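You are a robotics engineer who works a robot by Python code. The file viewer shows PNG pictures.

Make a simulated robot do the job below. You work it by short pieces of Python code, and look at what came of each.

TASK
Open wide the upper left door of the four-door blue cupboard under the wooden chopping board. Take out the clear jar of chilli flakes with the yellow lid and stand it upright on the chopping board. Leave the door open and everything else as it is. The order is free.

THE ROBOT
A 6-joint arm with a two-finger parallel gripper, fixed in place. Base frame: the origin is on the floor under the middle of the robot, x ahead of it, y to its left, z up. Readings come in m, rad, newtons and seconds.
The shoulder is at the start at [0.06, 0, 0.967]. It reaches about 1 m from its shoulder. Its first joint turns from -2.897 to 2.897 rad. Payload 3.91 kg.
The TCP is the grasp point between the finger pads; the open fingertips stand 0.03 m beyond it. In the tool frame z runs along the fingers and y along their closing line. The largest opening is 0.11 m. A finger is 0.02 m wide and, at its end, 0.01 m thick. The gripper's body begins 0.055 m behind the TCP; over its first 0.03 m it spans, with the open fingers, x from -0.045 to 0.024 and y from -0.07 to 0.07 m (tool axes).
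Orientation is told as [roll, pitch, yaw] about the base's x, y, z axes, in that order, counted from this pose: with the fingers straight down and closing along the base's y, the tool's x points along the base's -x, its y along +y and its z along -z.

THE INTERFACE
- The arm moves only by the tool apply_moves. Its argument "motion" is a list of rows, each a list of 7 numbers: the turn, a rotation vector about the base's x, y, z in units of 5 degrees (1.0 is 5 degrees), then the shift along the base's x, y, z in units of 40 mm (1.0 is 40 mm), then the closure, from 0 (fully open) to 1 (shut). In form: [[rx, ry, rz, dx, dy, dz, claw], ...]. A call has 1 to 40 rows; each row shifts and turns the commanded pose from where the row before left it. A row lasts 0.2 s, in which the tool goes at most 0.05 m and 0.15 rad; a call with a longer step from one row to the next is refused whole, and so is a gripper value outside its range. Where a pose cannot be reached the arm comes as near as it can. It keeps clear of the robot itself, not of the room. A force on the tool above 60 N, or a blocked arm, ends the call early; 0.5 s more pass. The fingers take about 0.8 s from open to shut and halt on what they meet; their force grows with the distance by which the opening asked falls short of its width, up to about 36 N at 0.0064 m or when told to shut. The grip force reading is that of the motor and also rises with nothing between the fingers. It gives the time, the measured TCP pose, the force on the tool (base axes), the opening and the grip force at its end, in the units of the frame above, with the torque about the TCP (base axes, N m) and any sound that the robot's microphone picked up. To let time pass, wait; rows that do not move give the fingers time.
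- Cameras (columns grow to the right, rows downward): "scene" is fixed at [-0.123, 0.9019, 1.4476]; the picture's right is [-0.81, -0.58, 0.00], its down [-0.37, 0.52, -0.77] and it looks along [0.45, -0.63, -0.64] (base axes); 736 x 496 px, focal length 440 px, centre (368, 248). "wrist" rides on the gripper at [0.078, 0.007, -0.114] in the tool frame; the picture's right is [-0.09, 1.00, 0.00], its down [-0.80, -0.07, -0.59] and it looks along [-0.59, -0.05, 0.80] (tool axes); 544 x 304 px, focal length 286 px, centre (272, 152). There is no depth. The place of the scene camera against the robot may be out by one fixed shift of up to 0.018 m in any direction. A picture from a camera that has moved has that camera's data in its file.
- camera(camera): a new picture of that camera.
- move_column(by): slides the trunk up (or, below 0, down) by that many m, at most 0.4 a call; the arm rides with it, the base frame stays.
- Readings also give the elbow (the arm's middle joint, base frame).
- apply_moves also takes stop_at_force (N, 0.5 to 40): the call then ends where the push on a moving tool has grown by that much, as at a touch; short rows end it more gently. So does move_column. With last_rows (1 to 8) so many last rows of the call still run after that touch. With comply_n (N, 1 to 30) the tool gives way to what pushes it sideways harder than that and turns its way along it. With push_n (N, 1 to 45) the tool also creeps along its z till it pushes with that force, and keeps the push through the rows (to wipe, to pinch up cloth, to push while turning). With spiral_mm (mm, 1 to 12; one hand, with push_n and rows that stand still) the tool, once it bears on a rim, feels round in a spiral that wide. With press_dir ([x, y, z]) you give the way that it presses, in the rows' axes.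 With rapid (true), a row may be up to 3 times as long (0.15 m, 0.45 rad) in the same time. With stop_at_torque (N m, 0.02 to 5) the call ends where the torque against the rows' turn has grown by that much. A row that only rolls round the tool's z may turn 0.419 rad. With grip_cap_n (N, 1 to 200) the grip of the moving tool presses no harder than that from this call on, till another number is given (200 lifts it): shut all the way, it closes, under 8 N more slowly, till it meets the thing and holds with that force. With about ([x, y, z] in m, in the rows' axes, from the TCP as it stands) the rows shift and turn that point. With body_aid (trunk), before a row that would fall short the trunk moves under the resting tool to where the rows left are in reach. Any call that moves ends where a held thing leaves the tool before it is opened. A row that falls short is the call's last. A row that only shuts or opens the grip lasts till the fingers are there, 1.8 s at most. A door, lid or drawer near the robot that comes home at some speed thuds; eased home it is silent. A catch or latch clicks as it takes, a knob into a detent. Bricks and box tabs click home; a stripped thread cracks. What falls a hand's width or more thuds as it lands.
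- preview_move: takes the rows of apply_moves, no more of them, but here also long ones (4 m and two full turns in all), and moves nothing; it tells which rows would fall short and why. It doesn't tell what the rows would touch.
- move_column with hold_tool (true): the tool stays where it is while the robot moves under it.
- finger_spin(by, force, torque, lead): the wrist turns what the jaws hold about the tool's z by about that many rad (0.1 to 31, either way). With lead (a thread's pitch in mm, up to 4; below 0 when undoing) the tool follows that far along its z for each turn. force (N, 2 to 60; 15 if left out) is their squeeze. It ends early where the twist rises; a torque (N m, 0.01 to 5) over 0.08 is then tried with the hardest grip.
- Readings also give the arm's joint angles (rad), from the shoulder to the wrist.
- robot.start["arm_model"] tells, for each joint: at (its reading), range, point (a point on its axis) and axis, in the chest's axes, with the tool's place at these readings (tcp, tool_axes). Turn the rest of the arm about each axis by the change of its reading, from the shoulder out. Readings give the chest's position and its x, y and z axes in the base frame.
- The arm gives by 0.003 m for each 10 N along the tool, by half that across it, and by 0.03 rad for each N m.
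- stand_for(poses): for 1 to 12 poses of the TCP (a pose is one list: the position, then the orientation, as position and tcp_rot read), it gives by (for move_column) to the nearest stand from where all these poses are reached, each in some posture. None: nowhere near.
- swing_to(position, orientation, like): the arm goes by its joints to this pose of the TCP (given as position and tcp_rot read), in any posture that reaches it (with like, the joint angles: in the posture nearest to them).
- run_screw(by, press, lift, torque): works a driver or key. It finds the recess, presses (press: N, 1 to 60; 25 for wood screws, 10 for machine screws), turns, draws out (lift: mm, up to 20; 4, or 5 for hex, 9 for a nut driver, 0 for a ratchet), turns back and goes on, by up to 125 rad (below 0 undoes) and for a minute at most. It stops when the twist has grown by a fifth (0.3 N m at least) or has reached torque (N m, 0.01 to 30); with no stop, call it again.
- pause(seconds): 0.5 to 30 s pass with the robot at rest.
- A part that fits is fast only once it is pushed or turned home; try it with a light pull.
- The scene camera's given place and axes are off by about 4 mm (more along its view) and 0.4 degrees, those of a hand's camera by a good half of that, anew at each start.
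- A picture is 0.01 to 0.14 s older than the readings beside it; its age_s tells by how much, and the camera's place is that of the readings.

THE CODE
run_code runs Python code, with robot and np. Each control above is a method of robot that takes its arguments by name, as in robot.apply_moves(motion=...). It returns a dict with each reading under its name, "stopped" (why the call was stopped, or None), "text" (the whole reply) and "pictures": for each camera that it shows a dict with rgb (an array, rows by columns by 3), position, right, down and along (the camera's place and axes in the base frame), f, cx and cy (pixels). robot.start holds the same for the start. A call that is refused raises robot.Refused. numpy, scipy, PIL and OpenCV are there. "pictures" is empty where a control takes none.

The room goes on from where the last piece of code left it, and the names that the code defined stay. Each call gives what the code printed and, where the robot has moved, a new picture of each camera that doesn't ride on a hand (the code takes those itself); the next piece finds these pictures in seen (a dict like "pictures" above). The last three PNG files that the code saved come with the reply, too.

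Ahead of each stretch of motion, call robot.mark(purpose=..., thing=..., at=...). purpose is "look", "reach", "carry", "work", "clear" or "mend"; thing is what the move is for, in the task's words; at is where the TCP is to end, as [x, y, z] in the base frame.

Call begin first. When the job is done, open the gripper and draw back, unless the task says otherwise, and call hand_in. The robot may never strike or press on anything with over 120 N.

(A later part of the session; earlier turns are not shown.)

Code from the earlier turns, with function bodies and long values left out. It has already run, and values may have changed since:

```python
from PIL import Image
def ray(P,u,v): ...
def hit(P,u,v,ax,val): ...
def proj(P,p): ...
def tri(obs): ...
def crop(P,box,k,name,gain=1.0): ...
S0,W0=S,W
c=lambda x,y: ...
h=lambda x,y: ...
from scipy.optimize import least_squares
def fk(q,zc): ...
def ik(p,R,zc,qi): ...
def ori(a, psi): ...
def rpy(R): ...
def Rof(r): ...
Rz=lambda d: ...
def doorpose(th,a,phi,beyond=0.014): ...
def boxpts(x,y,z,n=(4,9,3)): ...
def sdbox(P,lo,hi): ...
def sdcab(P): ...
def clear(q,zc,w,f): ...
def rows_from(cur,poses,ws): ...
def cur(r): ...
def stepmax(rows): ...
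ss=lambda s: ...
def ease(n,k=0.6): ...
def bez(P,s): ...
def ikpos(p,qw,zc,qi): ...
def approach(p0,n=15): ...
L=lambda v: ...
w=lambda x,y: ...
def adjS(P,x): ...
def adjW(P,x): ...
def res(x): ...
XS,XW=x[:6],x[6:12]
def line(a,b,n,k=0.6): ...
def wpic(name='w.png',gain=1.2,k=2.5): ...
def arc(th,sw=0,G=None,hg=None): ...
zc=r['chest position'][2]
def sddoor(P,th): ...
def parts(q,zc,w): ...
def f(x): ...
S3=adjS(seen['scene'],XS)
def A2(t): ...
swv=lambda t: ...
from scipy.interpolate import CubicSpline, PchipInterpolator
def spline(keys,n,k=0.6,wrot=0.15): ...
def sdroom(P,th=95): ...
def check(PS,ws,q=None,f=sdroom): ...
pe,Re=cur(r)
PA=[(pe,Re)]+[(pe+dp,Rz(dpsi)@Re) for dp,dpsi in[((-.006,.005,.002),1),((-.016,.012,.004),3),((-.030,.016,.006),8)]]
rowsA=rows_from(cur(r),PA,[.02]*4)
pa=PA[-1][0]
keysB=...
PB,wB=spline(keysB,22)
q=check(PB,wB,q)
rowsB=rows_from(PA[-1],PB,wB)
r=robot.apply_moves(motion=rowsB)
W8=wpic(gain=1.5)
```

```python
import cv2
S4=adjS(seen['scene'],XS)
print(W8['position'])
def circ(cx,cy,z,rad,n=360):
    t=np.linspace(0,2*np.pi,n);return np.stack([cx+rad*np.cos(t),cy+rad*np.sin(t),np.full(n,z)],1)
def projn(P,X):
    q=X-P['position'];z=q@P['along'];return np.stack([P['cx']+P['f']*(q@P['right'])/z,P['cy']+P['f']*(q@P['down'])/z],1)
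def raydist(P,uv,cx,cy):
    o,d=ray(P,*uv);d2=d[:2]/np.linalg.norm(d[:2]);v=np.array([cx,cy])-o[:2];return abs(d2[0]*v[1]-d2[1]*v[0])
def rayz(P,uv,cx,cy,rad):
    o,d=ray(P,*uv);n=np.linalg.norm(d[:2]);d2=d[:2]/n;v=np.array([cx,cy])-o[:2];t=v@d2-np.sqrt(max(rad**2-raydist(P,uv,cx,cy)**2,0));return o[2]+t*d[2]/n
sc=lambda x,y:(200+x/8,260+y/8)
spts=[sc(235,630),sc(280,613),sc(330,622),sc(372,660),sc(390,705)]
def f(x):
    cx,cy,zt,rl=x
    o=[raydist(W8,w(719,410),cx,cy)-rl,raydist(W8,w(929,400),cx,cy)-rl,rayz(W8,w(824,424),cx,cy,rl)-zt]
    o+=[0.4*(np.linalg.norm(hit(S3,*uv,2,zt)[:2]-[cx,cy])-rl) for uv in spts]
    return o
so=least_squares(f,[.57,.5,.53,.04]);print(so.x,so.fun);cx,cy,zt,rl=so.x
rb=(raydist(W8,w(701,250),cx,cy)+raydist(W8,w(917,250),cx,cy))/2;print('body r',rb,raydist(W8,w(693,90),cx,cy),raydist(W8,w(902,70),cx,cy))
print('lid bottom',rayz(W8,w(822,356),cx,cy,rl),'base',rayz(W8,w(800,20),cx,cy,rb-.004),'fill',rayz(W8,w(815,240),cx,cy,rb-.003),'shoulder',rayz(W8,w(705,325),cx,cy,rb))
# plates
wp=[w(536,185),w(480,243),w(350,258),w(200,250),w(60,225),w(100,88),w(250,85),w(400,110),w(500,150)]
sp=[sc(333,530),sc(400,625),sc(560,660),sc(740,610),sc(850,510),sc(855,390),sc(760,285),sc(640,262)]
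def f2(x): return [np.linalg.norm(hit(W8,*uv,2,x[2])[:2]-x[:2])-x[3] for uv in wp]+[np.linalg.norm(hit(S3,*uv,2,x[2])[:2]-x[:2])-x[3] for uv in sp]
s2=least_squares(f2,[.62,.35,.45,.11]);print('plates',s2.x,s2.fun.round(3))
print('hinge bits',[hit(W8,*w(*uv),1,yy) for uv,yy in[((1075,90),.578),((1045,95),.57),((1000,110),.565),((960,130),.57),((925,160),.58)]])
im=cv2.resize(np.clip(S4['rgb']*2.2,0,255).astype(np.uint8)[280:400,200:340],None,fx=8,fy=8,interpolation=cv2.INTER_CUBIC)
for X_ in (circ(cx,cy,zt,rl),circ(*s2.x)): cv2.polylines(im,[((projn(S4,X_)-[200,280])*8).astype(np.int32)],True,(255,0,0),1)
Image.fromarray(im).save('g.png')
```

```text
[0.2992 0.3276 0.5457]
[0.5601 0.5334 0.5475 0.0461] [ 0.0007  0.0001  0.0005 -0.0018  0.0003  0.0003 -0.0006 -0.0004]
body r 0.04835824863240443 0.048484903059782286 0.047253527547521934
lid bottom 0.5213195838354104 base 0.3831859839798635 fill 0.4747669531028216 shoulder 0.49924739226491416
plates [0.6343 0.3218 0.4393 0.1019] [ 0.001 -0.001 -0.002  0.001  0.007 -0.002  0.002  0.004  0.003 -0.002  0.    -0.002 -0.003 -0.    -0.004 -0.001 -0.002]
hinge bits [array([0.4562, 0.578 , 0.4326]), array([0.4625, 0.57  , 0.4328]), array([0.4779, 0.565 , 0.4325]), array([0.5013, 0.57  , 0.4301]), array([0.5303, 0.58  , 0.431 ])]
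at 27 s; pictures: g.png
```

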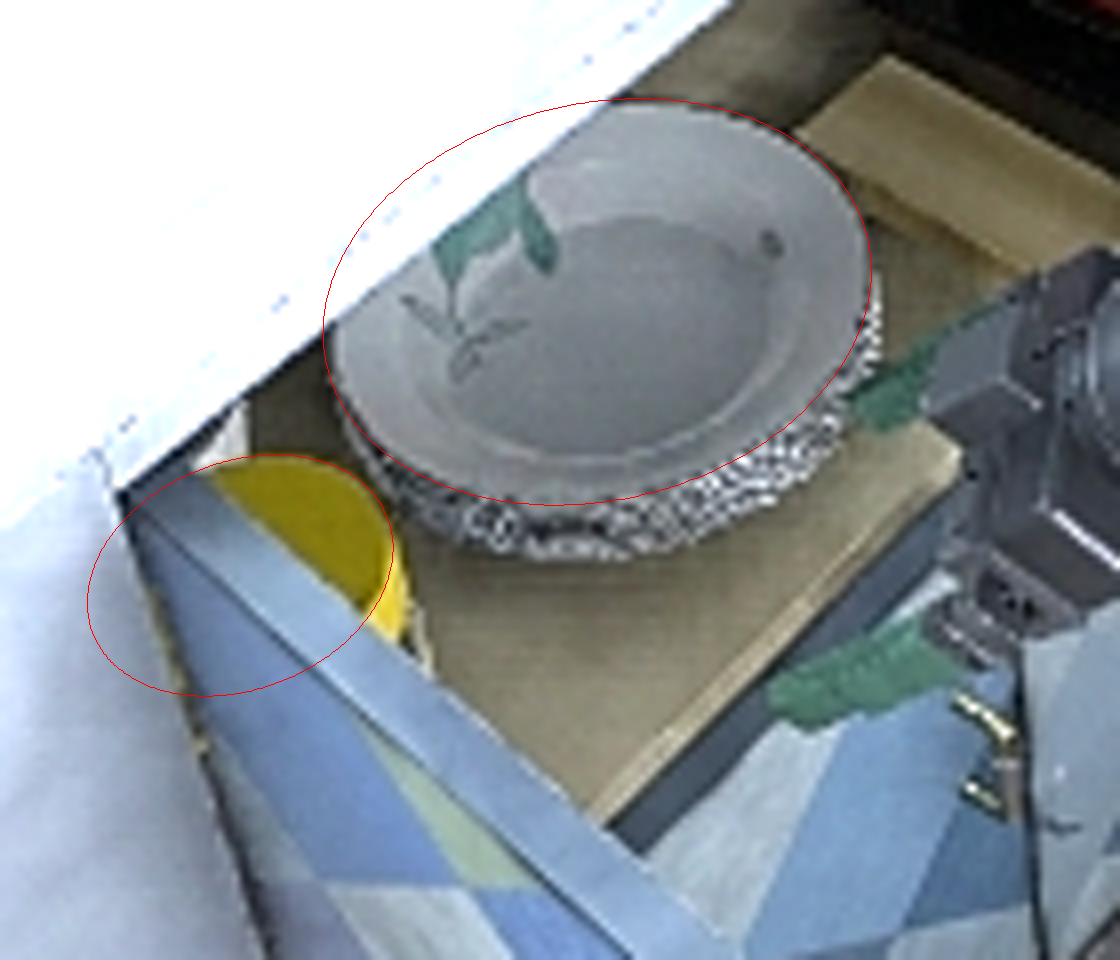

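```python
def avgpic(cam,n=6):
    Ps=[robot.camera(camera=cam)['pictures'][cam] for _ in range(n)];P=dict(Ps[0]);P['rgb']=np.mean([p['rgb'] for p in Ps],0)
    return adjW(P,XW) if cam=='wrist' else adjS(P,XS)
W8=avgpic('wrist',2)
crop(W8,(260,0,500,190),6,'w.png',2.0)
crop(S4,(205,315,295,395),14,'g.png',2.0)
```

```text
at 27 s; pictures: w.png, g.png
```

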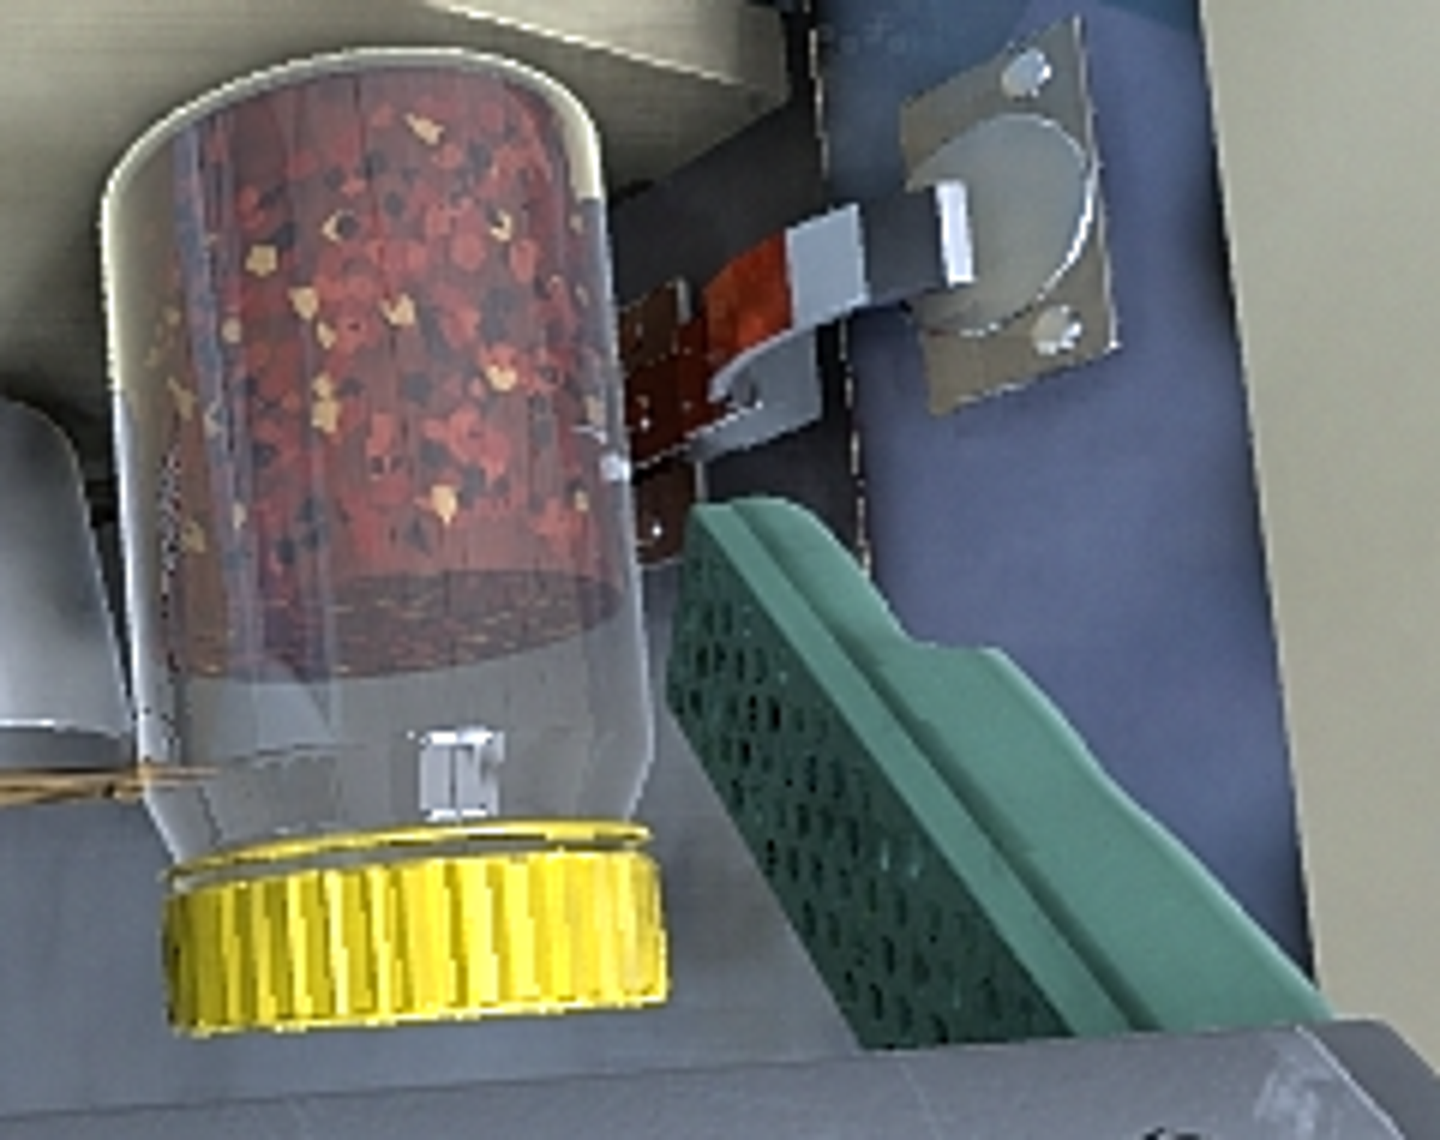

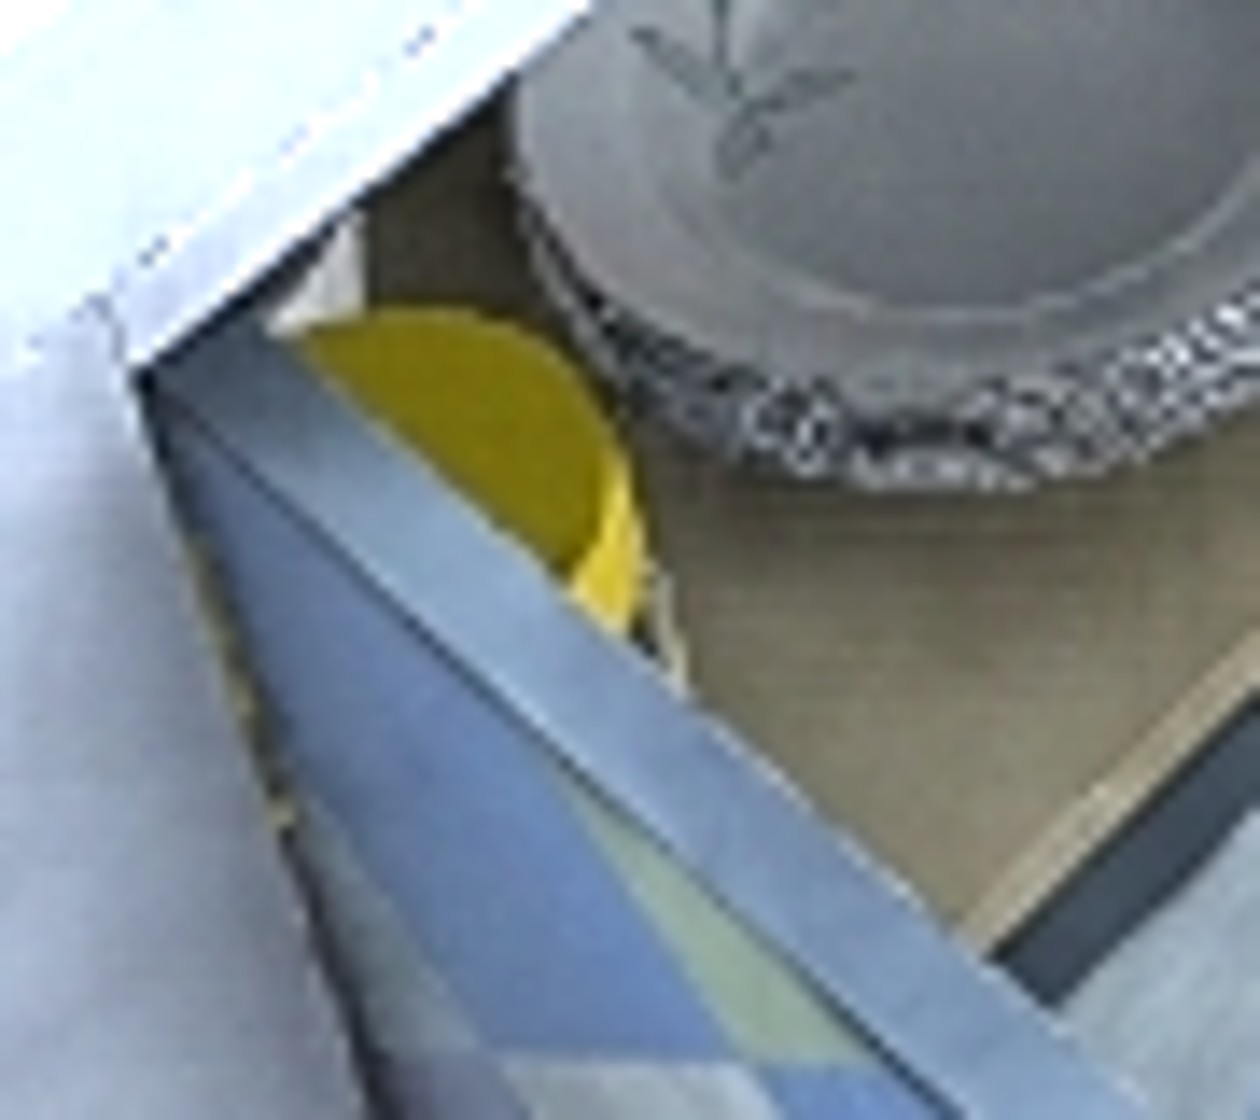

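```python
w6=lambda x,y:(260+x/6,y/6);s14=lambda x,y:(205+x/14,315+y/14)
def f3(x): return [hit(W8,*w6(*uv),2,x[1])[0]-x[0] for uv in[(425,0),(580,45),(740,88)]]+[hit(S4,*s14(*uv),2,x[1])[0]-x[0] for uv in[(950,925),(1260,625)]]
s3=least_squares(f3,[.51,.385]);print('shelf edge x,z',s3.x,s3.fun);ZS=s3.x[1]
print('shelf/wall',[hit(W8,*w6(*uv),2,ZS) for uv in[(785,100),(700,152),(612,203)]])
print('door inner hinge edge',hit(W8,*w6(862,520),0,.4933),hit(W8,*w6(815,30),0,.4933))
print('inner panel edge',hit(W8,*w6(1203,10),1,.585),hit(W8,*w6(1315,970),1,.585))
spts=[s14(300,333),s14(360,314),s14(430,306),s14(500,318),s14(555,355),s14(592,410),s14(604,480),s14(595,540),s14(568,592)]
def f(x):
    cx,cy,zt,rl=x
    o=[raydist(W8,w6(168,980),cx,cy)-rl,raydist(W8,w6(668,960),cx,cy)-rl,rayz(W8,w6(420,1019),cx,cy,rl)-zt]
    o+=[0.4*(np.linalg.norm(hit(S4,*uv,2,zt)[:2]-[cx,cy])-rl+.001) for uv in spts]
    return o
so=least_squares(f,[.57,.5,.53,.04]);print(so.x,so.fun);cx,cy,zt,rl=so.x
print([raydist(W8,w6(*uv),cx,cy) for uv in[(103,230),(600,170),(120,520),(636,520),(140,780),(654,740)]])
print('base',rayz(W8,w6(380,47),cx,cy,.046),'lidbot',rayz(W8,w6(415,860),cx,cy,rl),'ring',rayz(W8,w6(415,825),cx,cy,rl))
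print([hit(W8,*w6(*uv),2,ZS) for uv in[(120,170),(200,105),(300,60),(400,46),(500,58),(570,100)]])
print('bowl',[hit(W8,*w(*uv),2,ZS) for uv in[(540,160),(600,157),(650,163),(680,180)]])
print('door top',[hit(S4,*uv,2,.70) for uv in[(372,483),(378,475)]])
```

```text
shelf edge x,z [0.511  0.3812] [-0.0006  0.0002  0.0003  0.0001 -0.0001]
shelf/wall [array([0.5113, 0.5985, 0.3812]), array([0.5317, 0.5982, 0.3812]), array([0.5543, 0.597 , 0.3812])]
door inner hinge edge [0.4933 0.5846 0.4682] [0.4933 0.5849 0.3806]
inner panel edge [0.4313 0.585  0.4128] [0.431  0.585  0.5493]
[0.5603 0.5334 0.5481 0.046 ] [ 0.0002  0.      0.0001 -0.0006 -0.0002  0.0003  0.0004 -0.0001 -0.0004 -0.0004  0.      0.0003]
[np.float64(0.04864635264931921), np.float64(0.04649959556871047), np.float64(0.0492660969496605), np.float64(0.04730222446368815), np.float64(0.04889598356936259), np.float64(0.04700101621166422)]
base 0.3842195478737417 lidbot 0.5222460111445588 ring 0.5164946038698797
[array([0.5772, 0.4917, 0.3812]), array([0.5514, 0.4942, 0.3812]), array([0.5327, 0.5032, 0.3812]), array([0.5229, 0.5172, 0.3812]), array([0.5196, 0.5365, 0.3812]), array([0.5259, 0.5587, 0.3812])]
bowl [array([0.7039, 0.4518, 0.3812]), array([0.6889, 0.4843, 0.3812]), array([0.6889, 0.5172, 0.3812]), array([0.7107, 0.5492, 0.3812])]
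door top [array([0.0587, 0.6363, 0.7   ]), array([0.058 , 0.6204, 0.7   ])]
at 27 s; pictures: none, as the robot has not moved
```

```python
JC=np.array([.5607,.533]);
def sdcyl(P,c_,rad,z0,z1):
    d=np.stack([np.linalg.norm(P[:,:2]-c_,axis=1)-rad,np.abs(P[:,2]-(z0+z1)/2)-(z1-z0)/2],1)
    return np.linalg.norm(np.maximum(d,0),axis=1)+np.minimum(d.max(1),0)
def sdall(P):
    return np.min([sdroom(P),sdcyl(P,[.634,.322],.105,.38,.445),sdcyl(P,[.745,.52],.09,.38,.49),sdbox(P,[.45,.565,.42],[.55,.6,.447]),sdbox(P,[.45,.565,.615],[.55,.6,.65]),sdcyl(P,[.935,.22],.11,.8,.90)],axis=0)
def jarpose(back,a=77,psi=53,zg=.478,dz=0,bey=0.010):
    R=ori(a,psi);hd=np.array([np.cos(np.radians(psi)),np.sin(np.radians(psi)),0])
    return np.r_[JC,zg+dz]-bey*R[:,2]-back*hd,R
zc=r['chest position'][2];q=np.array(r['joint angles'])
for back in(.08,.04,0):
    p,R=jarpose(back);q,e=ik(p,R,zc,q);print(p,q.round(2),e,clear(q,zc,.11,sdall),clear(q,zc,.11,lambda P:sdcyl(P,JC,.048,.38,.548)))
for p,psi in[((.47,.43,.50),53),((.39,.38,.55),53),((.38,.36,.75),53),((.39,.34,.93),52),((.52,.33,.96),43),((.68,.32,.93),35),((.68,.32,.90),35),((.68,.2,.9),25)]:
    q,e=ik(np.array(p),ori(77,psi),zc,q);print(p,psi,q.round(2),round(e,4),fk(q,zc)[2][3].round(2),clear(q,zc,.096,sdall))
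PS=line(cur(r),jarpose(.075,dz=.008),8);check(PS,[.11]*8,f=sdall)
```

```text
[0.5067 0.4613 0.4802] [-0.89  1.4   0.    1.54 -0.03 -1.14  0.01] 3.51012397528709e-09 {'fing': 0.029, 'body': 0.028, 'cam': 0.058, 'wrist': 0.071, 'fore': 0.13, 'elb': 0.122, 'upper': 0.142} {'fing': 0.032, 'body': 0.085, 'cam': 0.155, 'wrist': 0.114, 'fore': 0.204, 'elb': 0.308, 'upper': 0.375}
[0.5308 0.4933 0.4802] [-0.9   1.41  0.    1.42 -0.03 -1.04  0.01] 2.1454074429317592e-08 {'fing': 0.02, 'body': 0.027, 'cam': 0.039, 'wrist': 0.061, 'fore': 0.117, 'elb': 0.116, 'upper': 0.139} {'fing': 0.01, 'body': 0.045, 'cam': 0.115, 'wrist': 0.074, 'fore': 0.165, 'elb': 0.293, 'upper': 0.371}
[0.5548 0.5252 0.4802] [-0.9   1.43  0.    1.3  -0.03 -0.93  0.01] 9.34966591112967e-15 {'fing': 0.008, 'body': 0.033, 'cam': 0.024, 'wrist': 0.057, 'fore': 0.104, 'elb': 0.108, 'upper': 0.134} {'fing': 0.007, 'body': 0.005, 'cam': 0.075, 'wrist': 0.034, 'fore': 0.127, 'elb': 0.275, 'upper': 0.363}
(0.47, 0.43, 0.5) 53 [-0.92  1.35  0.    1.7  -0.01 -1.25  0.  ] 0.0 [0.31 0.32 0.91] {'fing': 0.051, 'body': 0.059, 'cam': 0.099, 'wrist': 0.109, 'fore': 0.154, 'elb': 0.143, 'upper': 0.163}
(0.39, 0.38, 0.55) 53 [-1.02  1.25  0.    2.    0.1  -1.45  0.01] 0.0 [0.26 0.34 0.95] {'fing': 0.121, 'body': 0.117, 'cam': 0.194, 'wrist': 0.164, 'fore': 0.216, 'elb': 0.205, 'upper': 0.222}
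(0.38, 0.36, 0.75) 53 [-1.02  0.59  0.    2.18  0.11 -0.97 -0.04] 0.0 [0.16 0.17 1.15] {'fing': 0.044, 'body': 0.083, 'cam': 0.171, 'wrist': 0.134, 'fore': 0.237, 'elb': 0.352, 'upper': 0.352}
(0.39, 0.34, 0.93) 52 [-0.96  0.07  0.    1.99  0.18 -0.26 -0.16] 0.0 [ 0.05 -0.02  1.2 ] {'fing': 0.14, 'body': 0.162, 'cam': 0.187, 'wrist': 0.203, 'fore': 0.297, 'elb': 0.451, 'upper': 0.37}
(0.52, 0.33, 0.96) 43 [-0.73  0.24  0.    1.76 -0.1  -0.2   0.1 ] 0.0 [0.1  0.04 1.2 ] {'fing': 0.141, 'body': 0.152, 'cam': 0.121, 'wrist': 0.171, 'fore': 0.229, 'elb': 0.4, 'upper': 0.367}
(0.68, 0.32, 0.93) 35 [-0.55  0.56  0.    1.45 -0.29 -0.22  0.26] 0.0 [0.22 0.1  1.16] {'fing': 0.102, 'body': 0.116, 'cam': 0.045, 'wrist': 0.109, 'fore': 0.136, 'elb': 0.289, 'upper': 0.334}
(0.68, 0.32, 0.9) 35 [-0.55  0.59  0.    1.48 -0.22 -0.28  0.19] 0.0 [0.23 0.1  1.15] {'fing': 0.081, 'body': 0.086, 'cam': 0.015, 'wrist': 0.079, 'fore': 0.111, 'elb': 0.276, 'upper': 0.328}
(0.68, 0.2, 0.9) 25 [-0.4   0.5   0.    1.61 -0.11 -0.31  0.1 ] 0.0 [0.21 0.06 1.17] {'fing': 0.081, 'body': 0.086, 'cam': 0.018, 'wrist': 0.079, 'fore': 0.118, 'elb': 0.297, 'upper': 0.338}
[0.427 0.396 0.525] [  0. -52.  31.] 0.11 [-1.06  1.05  0.    1.74  0.71 -0.61 -0.28] 0.0 fing 0.077 fore 0.179
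[0.437 0.405 0.52 ] [  1. -55.  33.] 0.11 [-1.05  1.09  0.    1.74  0.58 -0.68 -0.19] 0.0 fing 0.067 fore 0.179
[0.451 0.416 0.515] [  2. -59.  36.] 0.11 [-1.03  1.15  0.    1.72  0.44 -0.77 -0.11] 0.0 fing 0.056 fore 0.175
[0.465 0.428 0.508] [  3. -63.  39.] 0.11 [-1.    1.2   0.    1.69  0.31 -0.87 -0.06] 0.0 fing 0.047 fore 0.167
[0.479 0.44  0.502] [  3. -68.  42.] 0.11 [-0.97  1.26  0.    1.66  0.19 -0.96 -0.02] 0.0 fing 0.042 fore 0.156
[0.492 0.451 0.496] [  3. -72.  46.] 0.11 [-0.94  1.31  0.    1.61  0.09 -1.04 -0.  ] 0.0 fing 0.04 fore 0.145
[0.503 0.46  0.491] [  1. -75.  50.] 0.11 [-0.91  1.36  0.    1.57  0.01 -1.09  0.  ] 0.0 fing 0.038 fore 0.135
[0.51  0.465 0.488] [  0. -77.  53.] 0.11 [-0.89  1.38  0.    1.54 -0.03 -1.12  0.01] 0.0 body 0.034 fore 0.128
at 27 s; pictures: none, as the robot has not moved
```

```python
jp=lambda back,dz=0:jarpose(back,a=76,psi=54,zg=.479,dz=dz,bey=.012)
robot.mark(purpose='reach',thing='clear jar of chilli flakes with the yellow lid',at=L(jp(0)[0]))
PS=line(cur(r),jp(.075,.006),9)
rows=rows_from(cur(r),PS,[.11]*9);print(stepmax(rows))
pv=robot.preview_move(motion=rows);print(pv['text'])
if 'every row' in pv['text']:
    r=robot.apply_moves(motion=rows);print(r['text']);print(PS[-1][0],rpy(PS[-1][1]))
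    W9=wpic(gain=1.5)
```

```text
(np.float64(0.08943510015627817), np.float64(0.017611406145150707))
every row is in reach
clock: 29.5
position: [0.5114, 0.4618, 0.4891]
tcp_rot: [-0.015, -1.327, 0.962]
ft_force: [-0.1, -0.7, 1.3]
torque: [0.0, 0.0, 0.02]
gripper_width: 0.1084
finger_force: 0.0
joint angles: [-0.876, 1.374, 0.0, 1.555, -0.073, -1.115, 0.012]
elbow: [0.3233, 0.3177, 0.9029]
joints allow a turn about the tool's z of: [2.967, -2.967]
trunk travel left (down, up): [-0.182, 0.358]
chest position: [0.0011, 0.0021, 0.7659]
chest axes: [[1.0, 0.0, -0.001], [0.0, 1.0, -0.0017], [0.001, 0.0017, 1.0]]
[0.5098 0.4629 0.4879] [ 0.     -1.3265  0.9425]
at 29 s; pictures: scene, w.png
```

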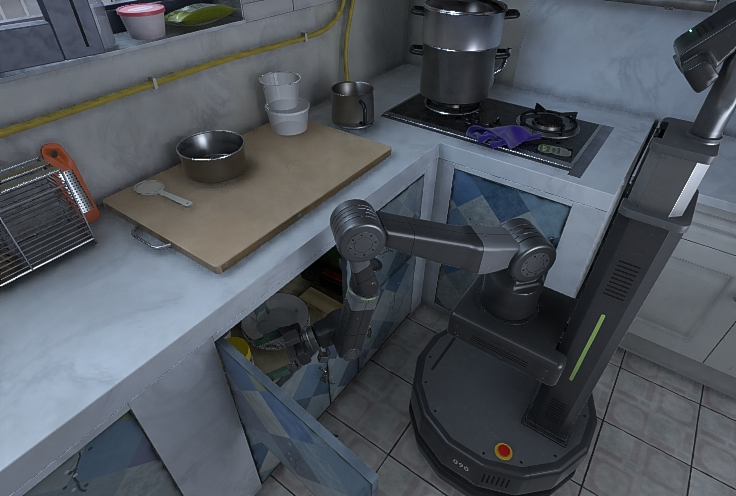

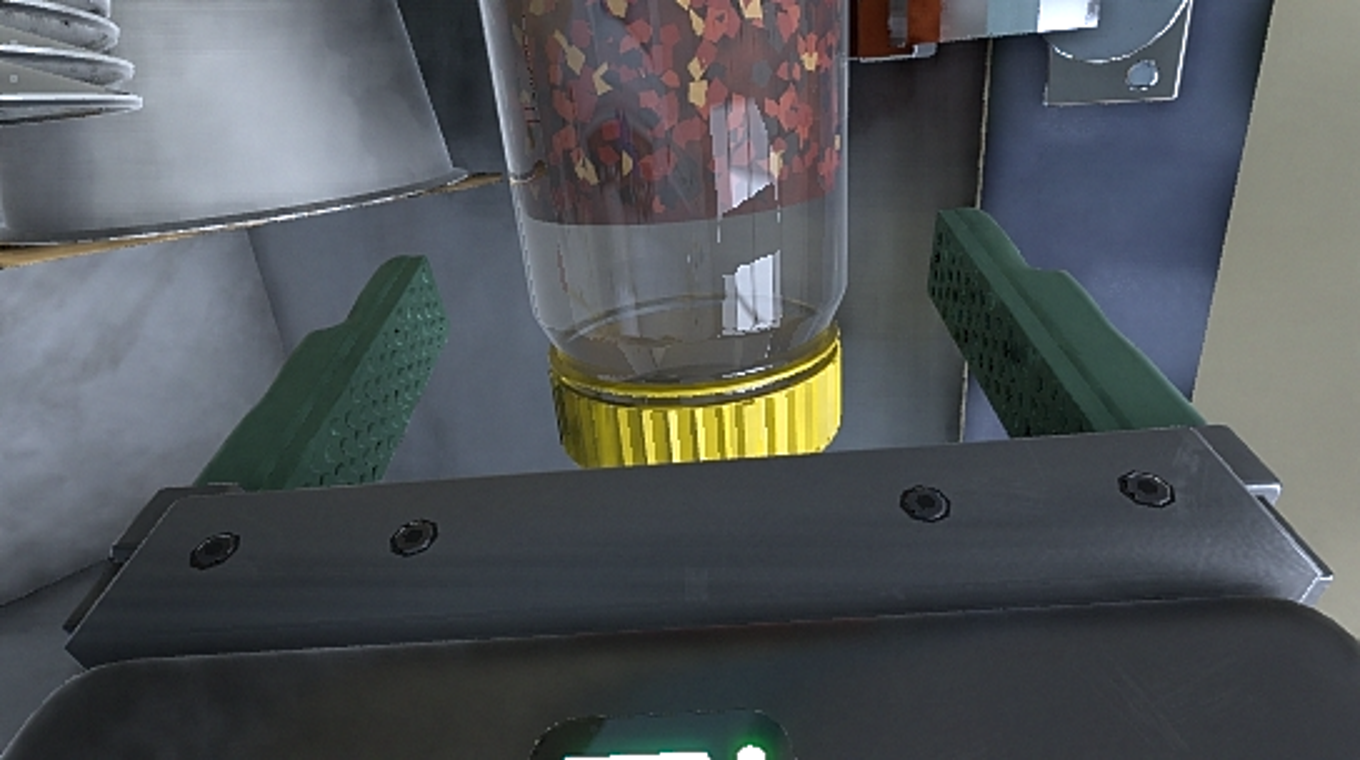

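```python
e9=[w(480,5),w(513,200),w(533,310),w(849,10),w(848,150),w(847,280)]
e8=[w6(*uv) for uv in[(103,230),(600,170),(120,520),(636,520),(140,780),(654,740)]]
so=least_squares(lambda x:[raydist(W9,uv,x[0],x[1])-x[2] for uv in e9]+[.7*(raydist(W8,uv,x[0],x[1])-x[2]) for uv in e8],[.56,.533,.048]);print(so.x,so.fun)
p,R=cur(r);print('tool frame',R.T@(np.r_[so.x[:2],.479]-p),R.T@(np.r_[JC,.479]-p))
print('hinge screw',tri([(W8,*w6(1058,328)),(W9,*w(1142,74))]))
print('shoulder',rayz(W9,w(847,290),*so.x),rayz(W9,w(535,315),*so.x))
print('chopstick end',tri([(W8,*w6(220,774)),(W9,*w(545,170))]))
```

```text
[0.5652 0.5358 0.0489] [ 0.0003  0.0003 -0.0002  0.      0.0001  0.0001 -0.0004 -0.0004  0.      0.0002 -0.0002 -0.0001]
tool frame [-0.0123 -0.0004  0.0912] [-0.0111  0.0016  0.0865]
hinge screw (array([0.4552, 0.5828, 0.4498]), [array([ 0.0188, -0.0545]), array([ 0.0147, -0.0131])])
shoulder 0.5042595000185712 0.5021267841121386
chopstick end (array([0.6757, 0.575 , 0.4772]), [array([ 3.9196, -3.4569]), array([-5.4224,  5.254 ])])
at 29 s; pictures: none, as the robot has not moved
```

```python
p,R=cur(r)
JC=(p+R@np.array([-.0117,-.0002,.0895]))[:2]
tgt=np.r_[JC,.479]-.012*R[:,2];print(JC,tgt)
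robot.mark(purpose='reach',thing='clear jar of chilli flakes with the yellow lid',at=L(tgt))
PS=line((p,R),(tgt,R),8)
r=robot.apply_moves(motion=rows_from((p,R),PS,[.11]*8));print(r['text'])
W10=wpic('w2.png',gain=1.5)
off=cur(r)[1].T@(np.r_[JC,.479]-cur(r)[0]);print(off)
if r['stopped'] is None and np.linalg.norm(r['ft_force'])<3 and abs(off[1])<.003:
    r=robot.apply_moves(motion=[[0,0,0,0,0,0,1]],grip_cap_n=28);print(r['text'])
    W11=wpic(gain=1.5)
```

```text
[0.5639 0.5345] [0.5571 0.525  0.4819]
clock: 31.3
position: [0.5573, 0.5257, 0.4817]
tcp_rot: [-0.016, -1.327, 0.959]
ft_force: [0.6, 0.2, -0.1]
torque: [0.01, -0.03, 0.0]
gripper_width: 0.1084
finger_force: 0.0
joint angles: [-0.888, 1.422, 0.0, 1.306, -0.07, -0.916, 0.026]
elbow: [0.3253, 0.3229, 0.8814]
joints allow a turn about the tool's z of: [2.967, -2.967]
trunk travel left (down, up): [-0.182, 0.358]
chest position: [0.0013, 0.0022, 0.7659]
chest axes: [[1.0, 0.0, -0.0011], [0.0, 1.0, -0.0019], [0.0011, 0.0019, 1.0]]
[-0.     -0.0002  0.0113]
clock: 33.1
position: [0.5568, 0.5259, 0.4813]
tcp_rot: [-0.018, -1.327, 0.965]
ft_force: [0.4, -0.8, -0.1]
mean force: [0.26, -0.11, 0.12]
torque: [-0.08, 0.01, 0.02]
gripper_width: 0.0953
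finger_force: 24.8
joint angles: [-0.888, 1.422, 0.0, 1.307, -0.068, -0.916, 0.023]
elbow: [0.3238, 0.3265, 0.8794]
joints allow a turn about the tool's z of: [2.967, -2.967]
trunk travel left (down, up): [-0.182, 0.358]
chest position: [0.0013, 0.0023, 0.7659]
chest axes: [[1.0, 0.0, -0.0012], [0.0, 1.0, -0.0019], [0.0012, 0.0019, 1.0]]
at 33 s; pictures: scene, w2.png, w.png
```

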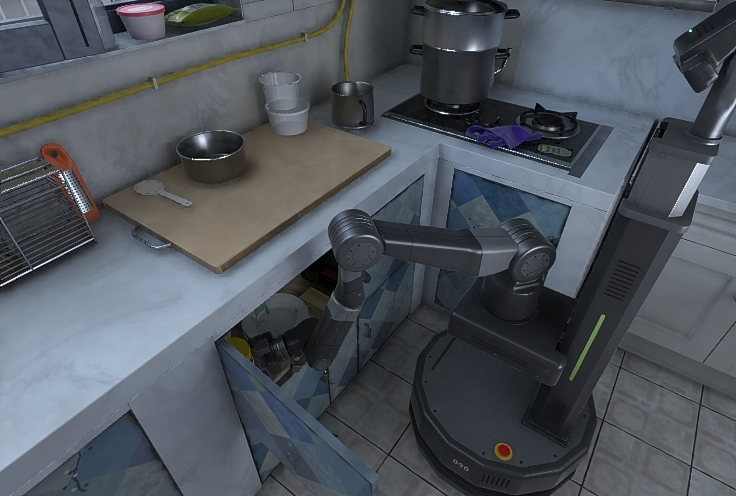

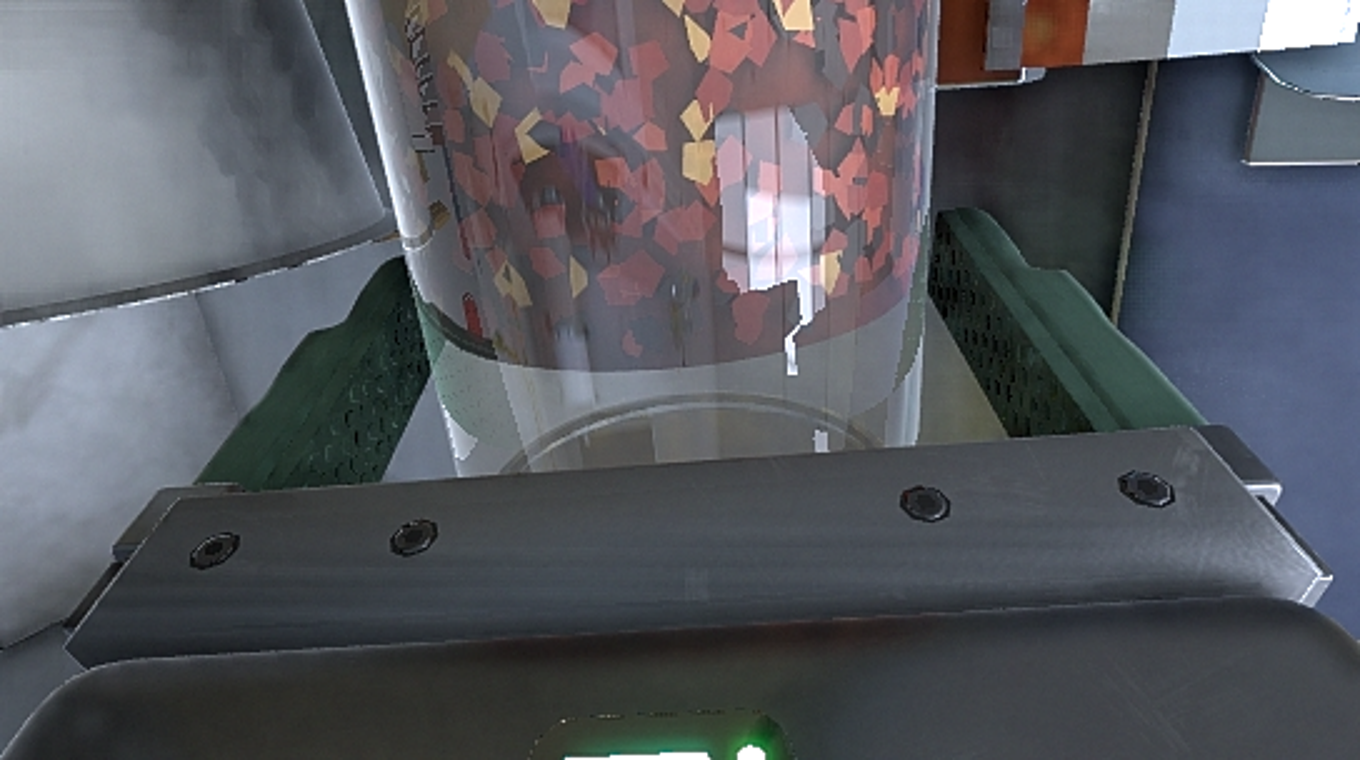

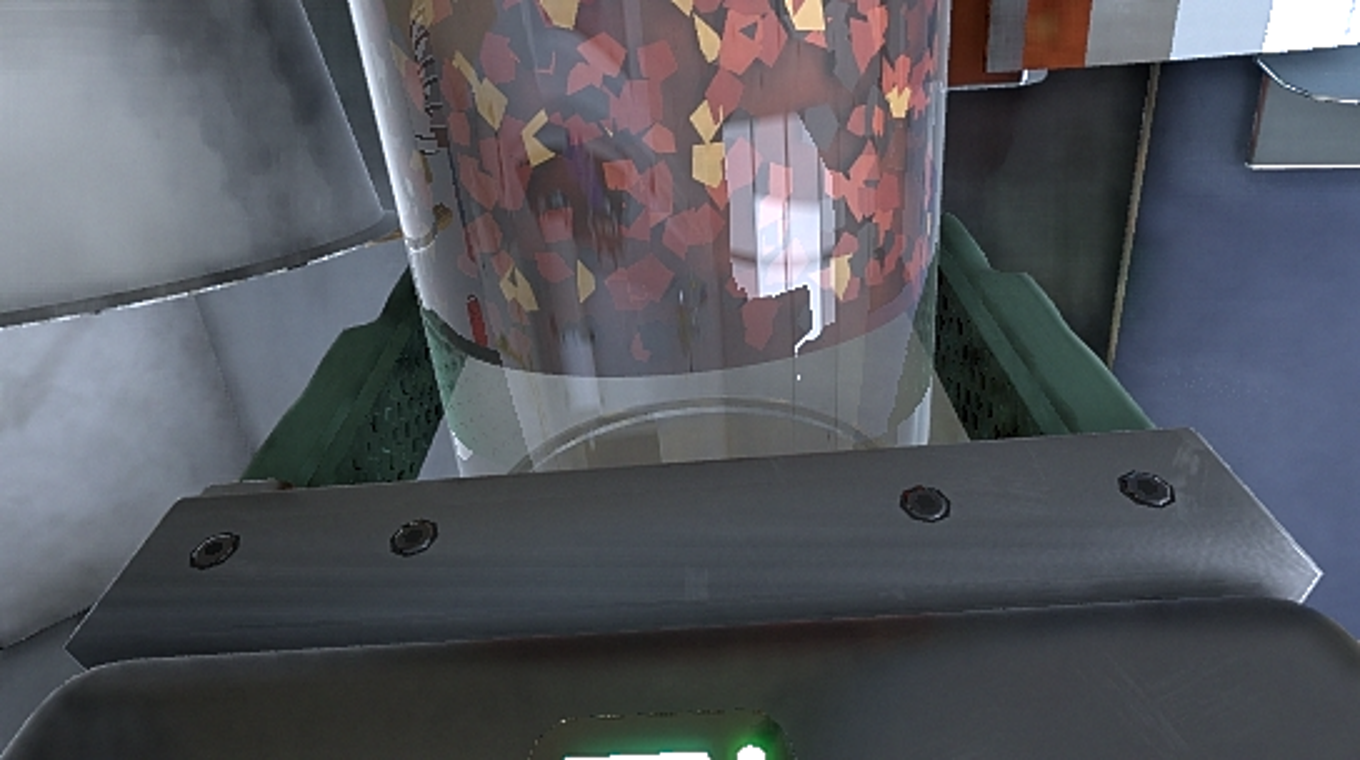

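```python
e11=[w(350,5),w(400,230),w(457,465),w(951,10),w(944,200),w(930,430)]
so=least_squares(lambda x:[raydist(W11,uv,x[0],x[1])-.0487 for uv in e11],[.56,.533]);GJ=cur(r);print(so.x,so.fun,GJ[1].T@(np.r_[so.x,.479]-GJ[0]))
JC=so.x
JL=np.concatenate([circ(*JC,z,.049,40) for z in np.linspace(.382,.549,9)]);JL=(JL-GJ[0])@GJ[1]
Sa=adjS(S0,XS);Wa=adjW(W0,XW)
print('board top corner',tri([(Sa,783/2,297/2),(Wa,289/2,205/2)]))
for n,p in dict(c1=(441,531),c2=(783,297),potfront=(470,352),potc=(432,330),spoon=(383,408)).items(): print(n,hit(Sa,p[0]/2,p[1]/2,2,0.803))
g=GJ[0]
K=np.array([[*g,0],[g[0]-.006,g[1]-.011,g[2]+.018,0],[g[0]-.07,g[1]-.075,g[2]+.035,0],[.40,.39,.58,0],[.383,.365,.72,0],[.39,.345,.86,-1],[.45,.325,.945,-7],[.57,.30,.965,-16],[.665,.28,.95,-22],[.68,.277,.917,-23]])
d=np.r_[0,np.cumsum(np.linalg.norm(np.diff(K[:,:3],axis=0),axis=1))];print(d[-1])
n=36;v=np.minimum(1,np.minimum((np.arange(n)+.8)/7,(n-np.arange(n)-.2)/6));s_=np.cumsum(v)/v.sum()
V=PchipInterpolator(d/d[-1],K)(np.clip(s_,0,1));PC=[(v_[:3],Rz(v_[3])@GJ[1]) for v_ in V]
q=np.array(r['joint angles'])
for p,R in PC:
    q,e=ik(p,R,zc,q);cl=clear(q,zc,.096,sdall);k=min(cl,key=cl.get)
    print(p.round(3),q.round(2),round(e,4),k,cl[k],'jar',sdall(JL@R.T+p).min().round(3))
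rowsC=rows_from(GJ,PC,[0]*n);print(stepmax(rowsC));print(robot.preview_move(motion=rowsC)['text'])
```

```text
[0.5623 0.534 ] [ 0.      0.0003 -0.0003 -0.0004  0.0002  0.0002] [-0.0001  0.0002  0.01  ]
board top corner (array([ 0.5737, -0.1979,  0.8031]), [array([0.0224, 0.0024]), array([0.0219, 0.08  ])])
c1 [0.5646 0.4956 0.803 ]
c2 [ 0.5739 -0.1981  0.803 ]
potfront [0.8376 0.2158 0.803 ]
potc [0.9325 0.2057 0.803 ]
spoon [0.8164 0.3805 0.803 ]
0.8872948054574885
[0.556 0.524 0.485] [-0.89  1.42  0.    1.31 -0.07 -0.91  0.03] 0.0 fing 0.013 jar -0.007
[0.554 0.521 0.492] [-0.88  1.4   0.    1.33 -0.08 -0.92  0.03] 0.0 fing 0.017 jar -0.008
[0.551 0.514 0.5  ] [-0.88  1.38  0.    1.37 -0.08 -0.93  0.03] 0.0 fing 0.023 jar -0.004
[0.543 0.504 0.504] [-0.88  1.36  0.    1.41 -0.08 -0.96  0.02] 0.0 fing 0.027 jar 0.004
[0.53  0.49  0.508] [-0.88  1.34  0.    1.48 -0.07 -1.01  0.02] 0.0 fing 0.032 jar 0.018
[0.51  0.472 0.511] [-0.89  1.32  0.    1.56 -0.06 -1.07  0.01] 0.0 fing 0.049 jar 0.031
[0.488 0.452 0.516] [-0.9   1.3   0.    1.65 -0.05 -1.14  0.  ] 0.0 fing 0.066 jar 0.036
[0.465 0.435 0.526] [-0.92  1.28  0.    1.74 -0.03 -1.21 -0.  ] 0.0 fing 0.076 jar 0.046
[0.44  0.418 0.539] [-0.95  1.25  0.    1.84  0.   -1.27 -0.  ] 0.0 fing 0.093 jar 0.06
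[0.417 0.403 0.556] [-0.98  1.21  0.    1.92  0.03 -1.32 -0.  ] 0.0 body 0.095 jar 0.077
[0.402 0.392 0.575] [-1.    1.16  0.    1.99  0.05 -1.34 -0.  ] 0.0 body 0.087 jar 0.066
[0.396 0.385 0.596] [-1.    1.1   0.    2.04  0.06 -1.33 -0.  ] 0.0 body 0.077 jar 0.053
[0.391 0.379 0.623] [-1.01  1.02  0.    2.09  0.06 -1.29 -0.01] 0.0 body 0.069 jar 0.045
[0.387 0.374 0.654] [-1.01  0.92  0.    2.13  0.06 -1.23 -0.01] 0.0 fing 0.057 jar 0.048
[0.384 0.37  0.686] [-1.01  0.81  0.    2.15  0.07 -1.15 -0.02] 0.0 fing 0.041 jar 0.05
[0.383 0.366 0.716] [-1.    0.7   0.    2.17  0.06 -1.05 -0.02] 0.0 fing 0.04 jar 0.051
[0.383 0.361 0.746] [-0.99  0.6   0.    2.17  0.06 -0.95 -0.03] 0.0 fing 0.04 jar 0.051
[0.384 0.357 0.776] [-0.99  0.49  0.    2.17  0.06 -0.84 -0.03] 0.0 fing 0.039 jar 0.05
[0.386 0.353 0.806] [-0.98  0.39  0.    2.15  0.05 -0.73 -0.04] 0.0 fing 0.042 jar 0.049
[0.388 0.349 0.835] [-0.97  0.3   0.    2.13  0.05 -0.61 -0.04] 0.0 fing 0.056 jar 0.047
[0.39  0.345 0.862] [-0.95  0.23  0.    2.1   0.05 -0.51 -0.04] 0.0 fing 0.076 jar 0.044
[0.4   0.339 0.89 ] [-0.93  0.17  0.    2.05  0.04 -0.4  -0.04] 0.0 fing 0.099 jar 0.037
[0.417 0.334 0.918] [-0.89  0.13  0.    1.99  0.03 -0.3  -0.03] 0.0 fing 0.124 jar 0.044
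[0.439 0.328 0.939] [-0.84  0.12  0.    1.93  0.01 -0.24 -0.01] 0.0 fing 0.137 jar 0.061
[0.461 0.322 0.949] [-0.8   0.14  0.    1.89 -0.04 -0.21  0.03] 0.0 fing 0.137 jar 0.069
[0.487 0.316 0.956] [-0.75  0.17  0.    1.84 -0.1  -0.2   0.09] 0.0 cam 0.137 jar 0.059
[0.517 0.31  0.961] [-0.7   0.21  0.    1.79 -0.16 -0.19  0.14] 0.0 cam 0.126 jar 0.059
[0.548 0.304 0.964] [-0.65  0.26  0.    1.74 -0.21 -0.18  0.19] 0.0 cam 0.116 jar 0.062
[0.578 0.298 0.965] [-0.61  0.31  0.    1.68 -0.25 -0.18  0.23] 0.0 cam 0.109 jar 0.063
[0.61  0.292 0.963] [-0.57  0.36  0.    1.62 -0.28 -0.18  0.26] 0.0 cam 0.104 jar 0.06
[0.64  0.285 0.958] [-0.54  0.42  0.    1.57 -0.3  -0.17  0.28] 0.0 cam 0.086 jar 0.056
[0.66  0.281 0.952] [-0.52  0.46  0.    1.53 -0.29 -0.17  0.27] 0.0 cam 0.074 jar 0.05
[0.67  0.279 0.945] [-0.51  0.48  0.    1.51 -0.27 -0.18  0.25] 0.0 cam 0.064 jar 0.042
[0.676 0.278 0.931] [-0.5   0.51  0.    1.5  -0.22 -0.2   0.2 ] 0.0 cam 0.05 jar 0.029
[0.679 0.277 0.921] [-0.5   0.52  0.    1.51 -0.2  -0.22  0.18] 0.0 cam 0.039 jar 0.019
[0.68  0.277 0.917] [-0.5   0.53  0.    1.51 -0.19 -0.23  0.17] 0.0 cam 0.035 jar 0.015
(np.float64(0.03909954962622553), np.float64(0.03332289057269009))
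every row is in reach
at 33 s; pictures: scene
```

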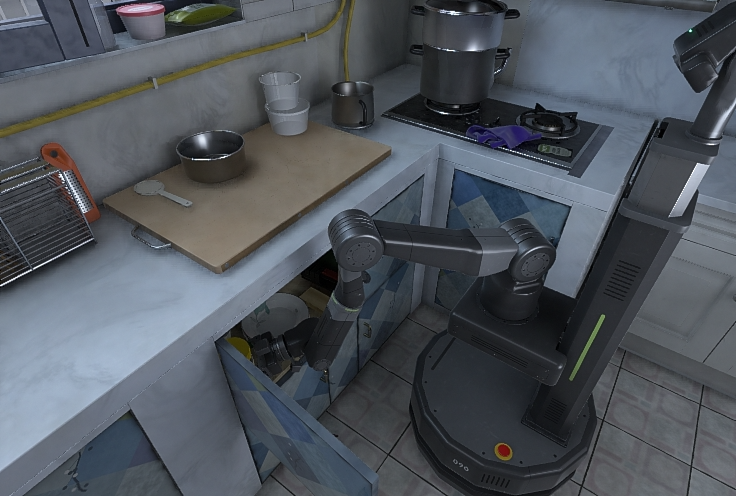

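```python
robot.mark(purpose='carry',thing='clear jar of chilli flakes with the yellow lid',at=[0.68,0.277,0.903])
up=(g+[0,-.012,.018],GJ[1])
K=np.array([[*up[0],0],[g[0]-.06,g[1]-.078,g[2]+.035,0],[.40,.39,.58,0],[.383,.365,.72,0],[.388,.345,.865,-1],[.45,.325,.945,-8],[.57,.30,.96,-18.5],[.665,.28,.947,-24.5],[.68,.277,.915,-25.5]])
d=np.r_[0,np.cumsum(np.linalg.norm(np.diff(K[:,:3],axis=0),axis=1))]
n=34;v=np.minimum(1,np.minimum((np.arange(n)+1)/5,(n-np.arange(n)-.2)/6));s_=np.cumsum(v)/v.sum()
V=PchipInterpolator(d/d[-1],K)(np.clip(s_,0,1));PC=[(v_[:3],Rz(v_[3])@GJ[1]) for v_ in V]
print([float(sdall(JL@R.T+p).min().round(3)) for p,R in PC])
rowsU=rows_from(GJ,line(GJ,up,3,.3),[0]*3);rowsC=rows_from(up,PC,[0]*n)
pv=robot.preview_move(motion=rowsU+rowsC);print(pv['text'],stepmax(rowsC))
if 'every row' in pv['text']:
    r=robot.apply_moves(motion=rowsU);print(r['text'])
    fz=r['ft_force']
    if r['stopped'] is None and r['gripper_width']>.093 and -11<fz[2] and np.hypot(fz[0],fz[1])<4:
        r=robot.apply_moves(motion=rowsC);print(r['text'])
    W12=wpic(gain=1.2)
```

```text
[0.0, 0.009, 0.023, 0.029, 0.034, 0.041, 0.055, 0.073, 0.068, 0.055, 0.045, 0.047, 0.05, 0.051, 0.051, 0.051, 0.05, 0.049, 0.047, 0.041, 0.044, 0.06, 0.07, 0.057, 0.054, 0.057, 0.058, 0.056, 0.052, 0.047, 0.04, 0.027, 0.017, 0.013]
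every row is in reach (np.float64(0.04702108482429552), np.float64(0.03381970544871861))
clock: 34.0
position: [0.557, 0.5136, 0.5001]
tcp_rot: [-0.019, -1.328, 0.964]
ft_force: [0.4, -0.1, -3.7]
torque: [-0.03, -0.01, 0.03]
gripper_width: 0.0953
finger_force: 24.8
joint angles: [-0.873, 1.375, 0.0, 1.361, -0.087, -0.927, 0.031]
elbow: [0.3258, 0.3185, 0.8992]
joints allow a turn about the tool's z of: [2.967, -2.967]
trunk travel left (down, up): [-0.182, 0.358]
chest position: [0.001, 0.0005, 0.7664]
chest axes: [[1.0, 0.0, -0.0013], [0.0, 1.0, -0.0019], [0.0013, 0.0019, 1.0]]
clock: 42.0
position: [0.6791, 0.2771, 0.9158]
tcp_rot: [0.007, -1.329, 0.491]
ft_force: [-0.1, 0.3, -3.8]
torque: [-0.02, 0.04, 0.02]
gripper_width: 0.0953
finger_force: 24.4
joint angles: [-0.522, 0.518, 0.0, 1.471, 0.124, -0.182, -0.113]
elbow: [0.2096, 0.0823, 1.1671]
joints allow a turn about the tool's z of: [3.142, -2.967]
trunk travel left (down, up): [-0.182, 0.358]
chest position: [0.002, 0.0006, 0.7672]
chest axes: [[1.0, 0.0, -0.0012], [0.0, 1.0, -0.0009], [0.0012, 0.0009, 1.0]]
at 42 s; pictures: scene, w.png
```

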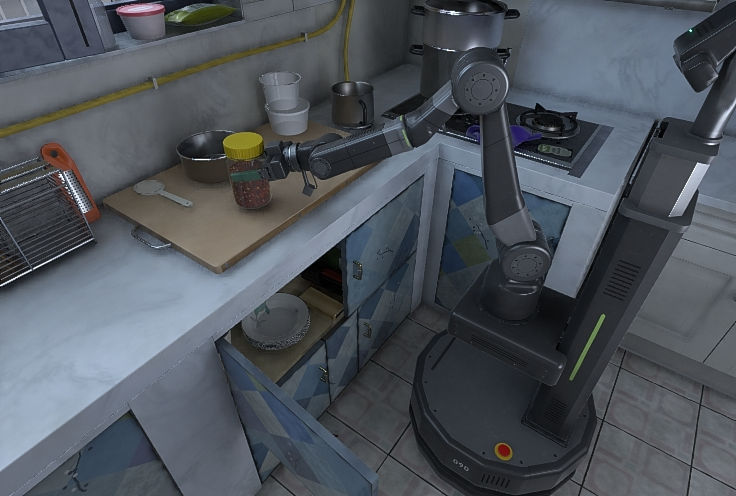

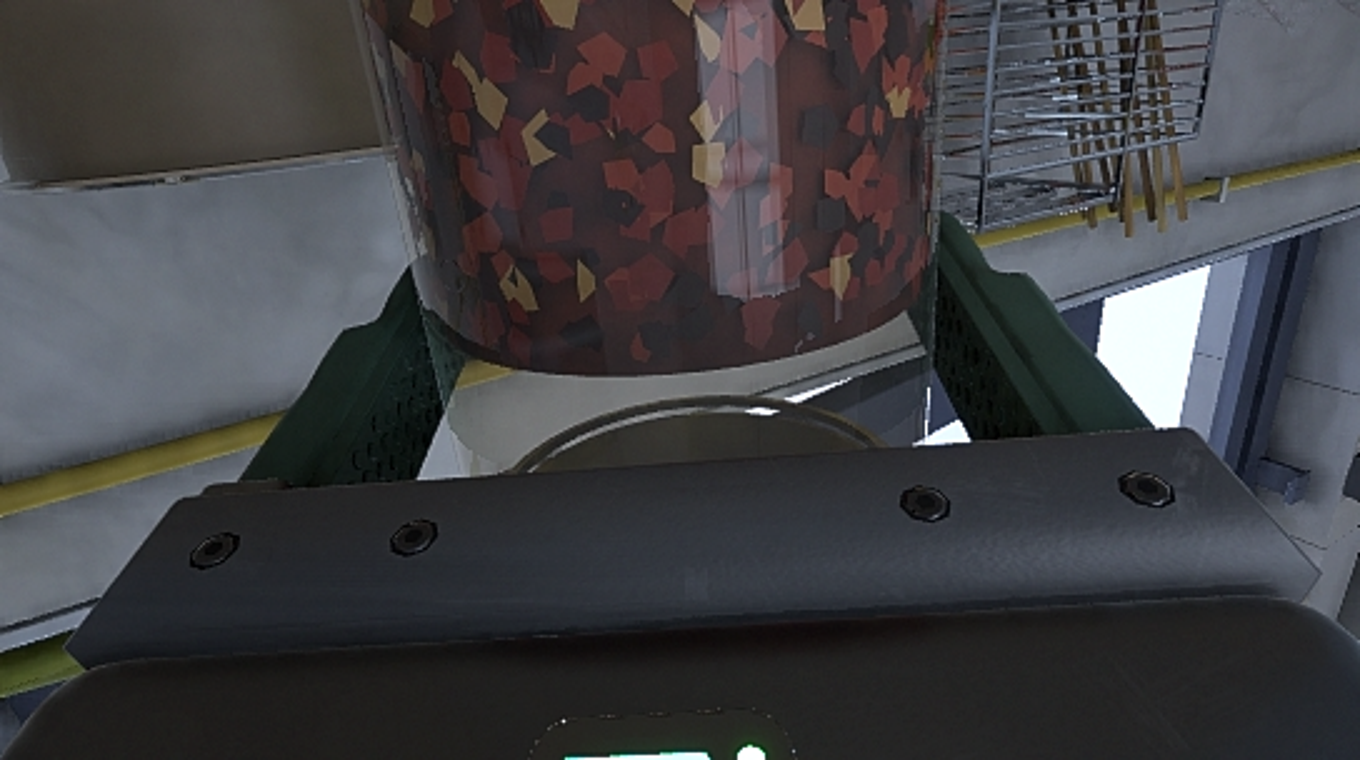

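```python
robot.mark(purpose='carry',thing='clear jar of chilli flakes with the yellow lid',at=[0.679,0.277,0.903])
rows=[[0,0,0,0,0,-dz/.04,1] for dz in [.004,.003]+[.0015]*9]
r=robot.apply_moves(motion=rows,stop_at_force=3);print(r['text'])
W13=wpic()
```

```text
clock: 43.7
position: [0.6804, 0.2778, 0.9064]
tcp_rot: [0.009, -1.329, 0.489]
ft_force: [0.3, 0.4, -2.8]
torque: [-0.03, 0.03, -0.01]
gripper_width: 0.0953
finger_force: 24.9
joint angles: [-0.522, 0.531, 0.0, 1.485, 0.108, -0.208, -0.098]
elbow: [0.213, 0.0881, 1.1634]
joints allow a turn about the tool's z of: [3.142, -2.967]
trunk travel left (down, up): [-0.182, 0.358]
chest position: [0.002, 0.0006, 0.7672]
chest axes: [[1.0, 0.0, -0.0012], [0.0, 1.0, -0.0009], [0.0012, 0.0009, 1.0]]
stopped in row 6: the force on the tool changed by as much as was asked; the commanded pose now lies on the row's line, as far along as the tool got
at 44 s; pictures: scene, w.png
```

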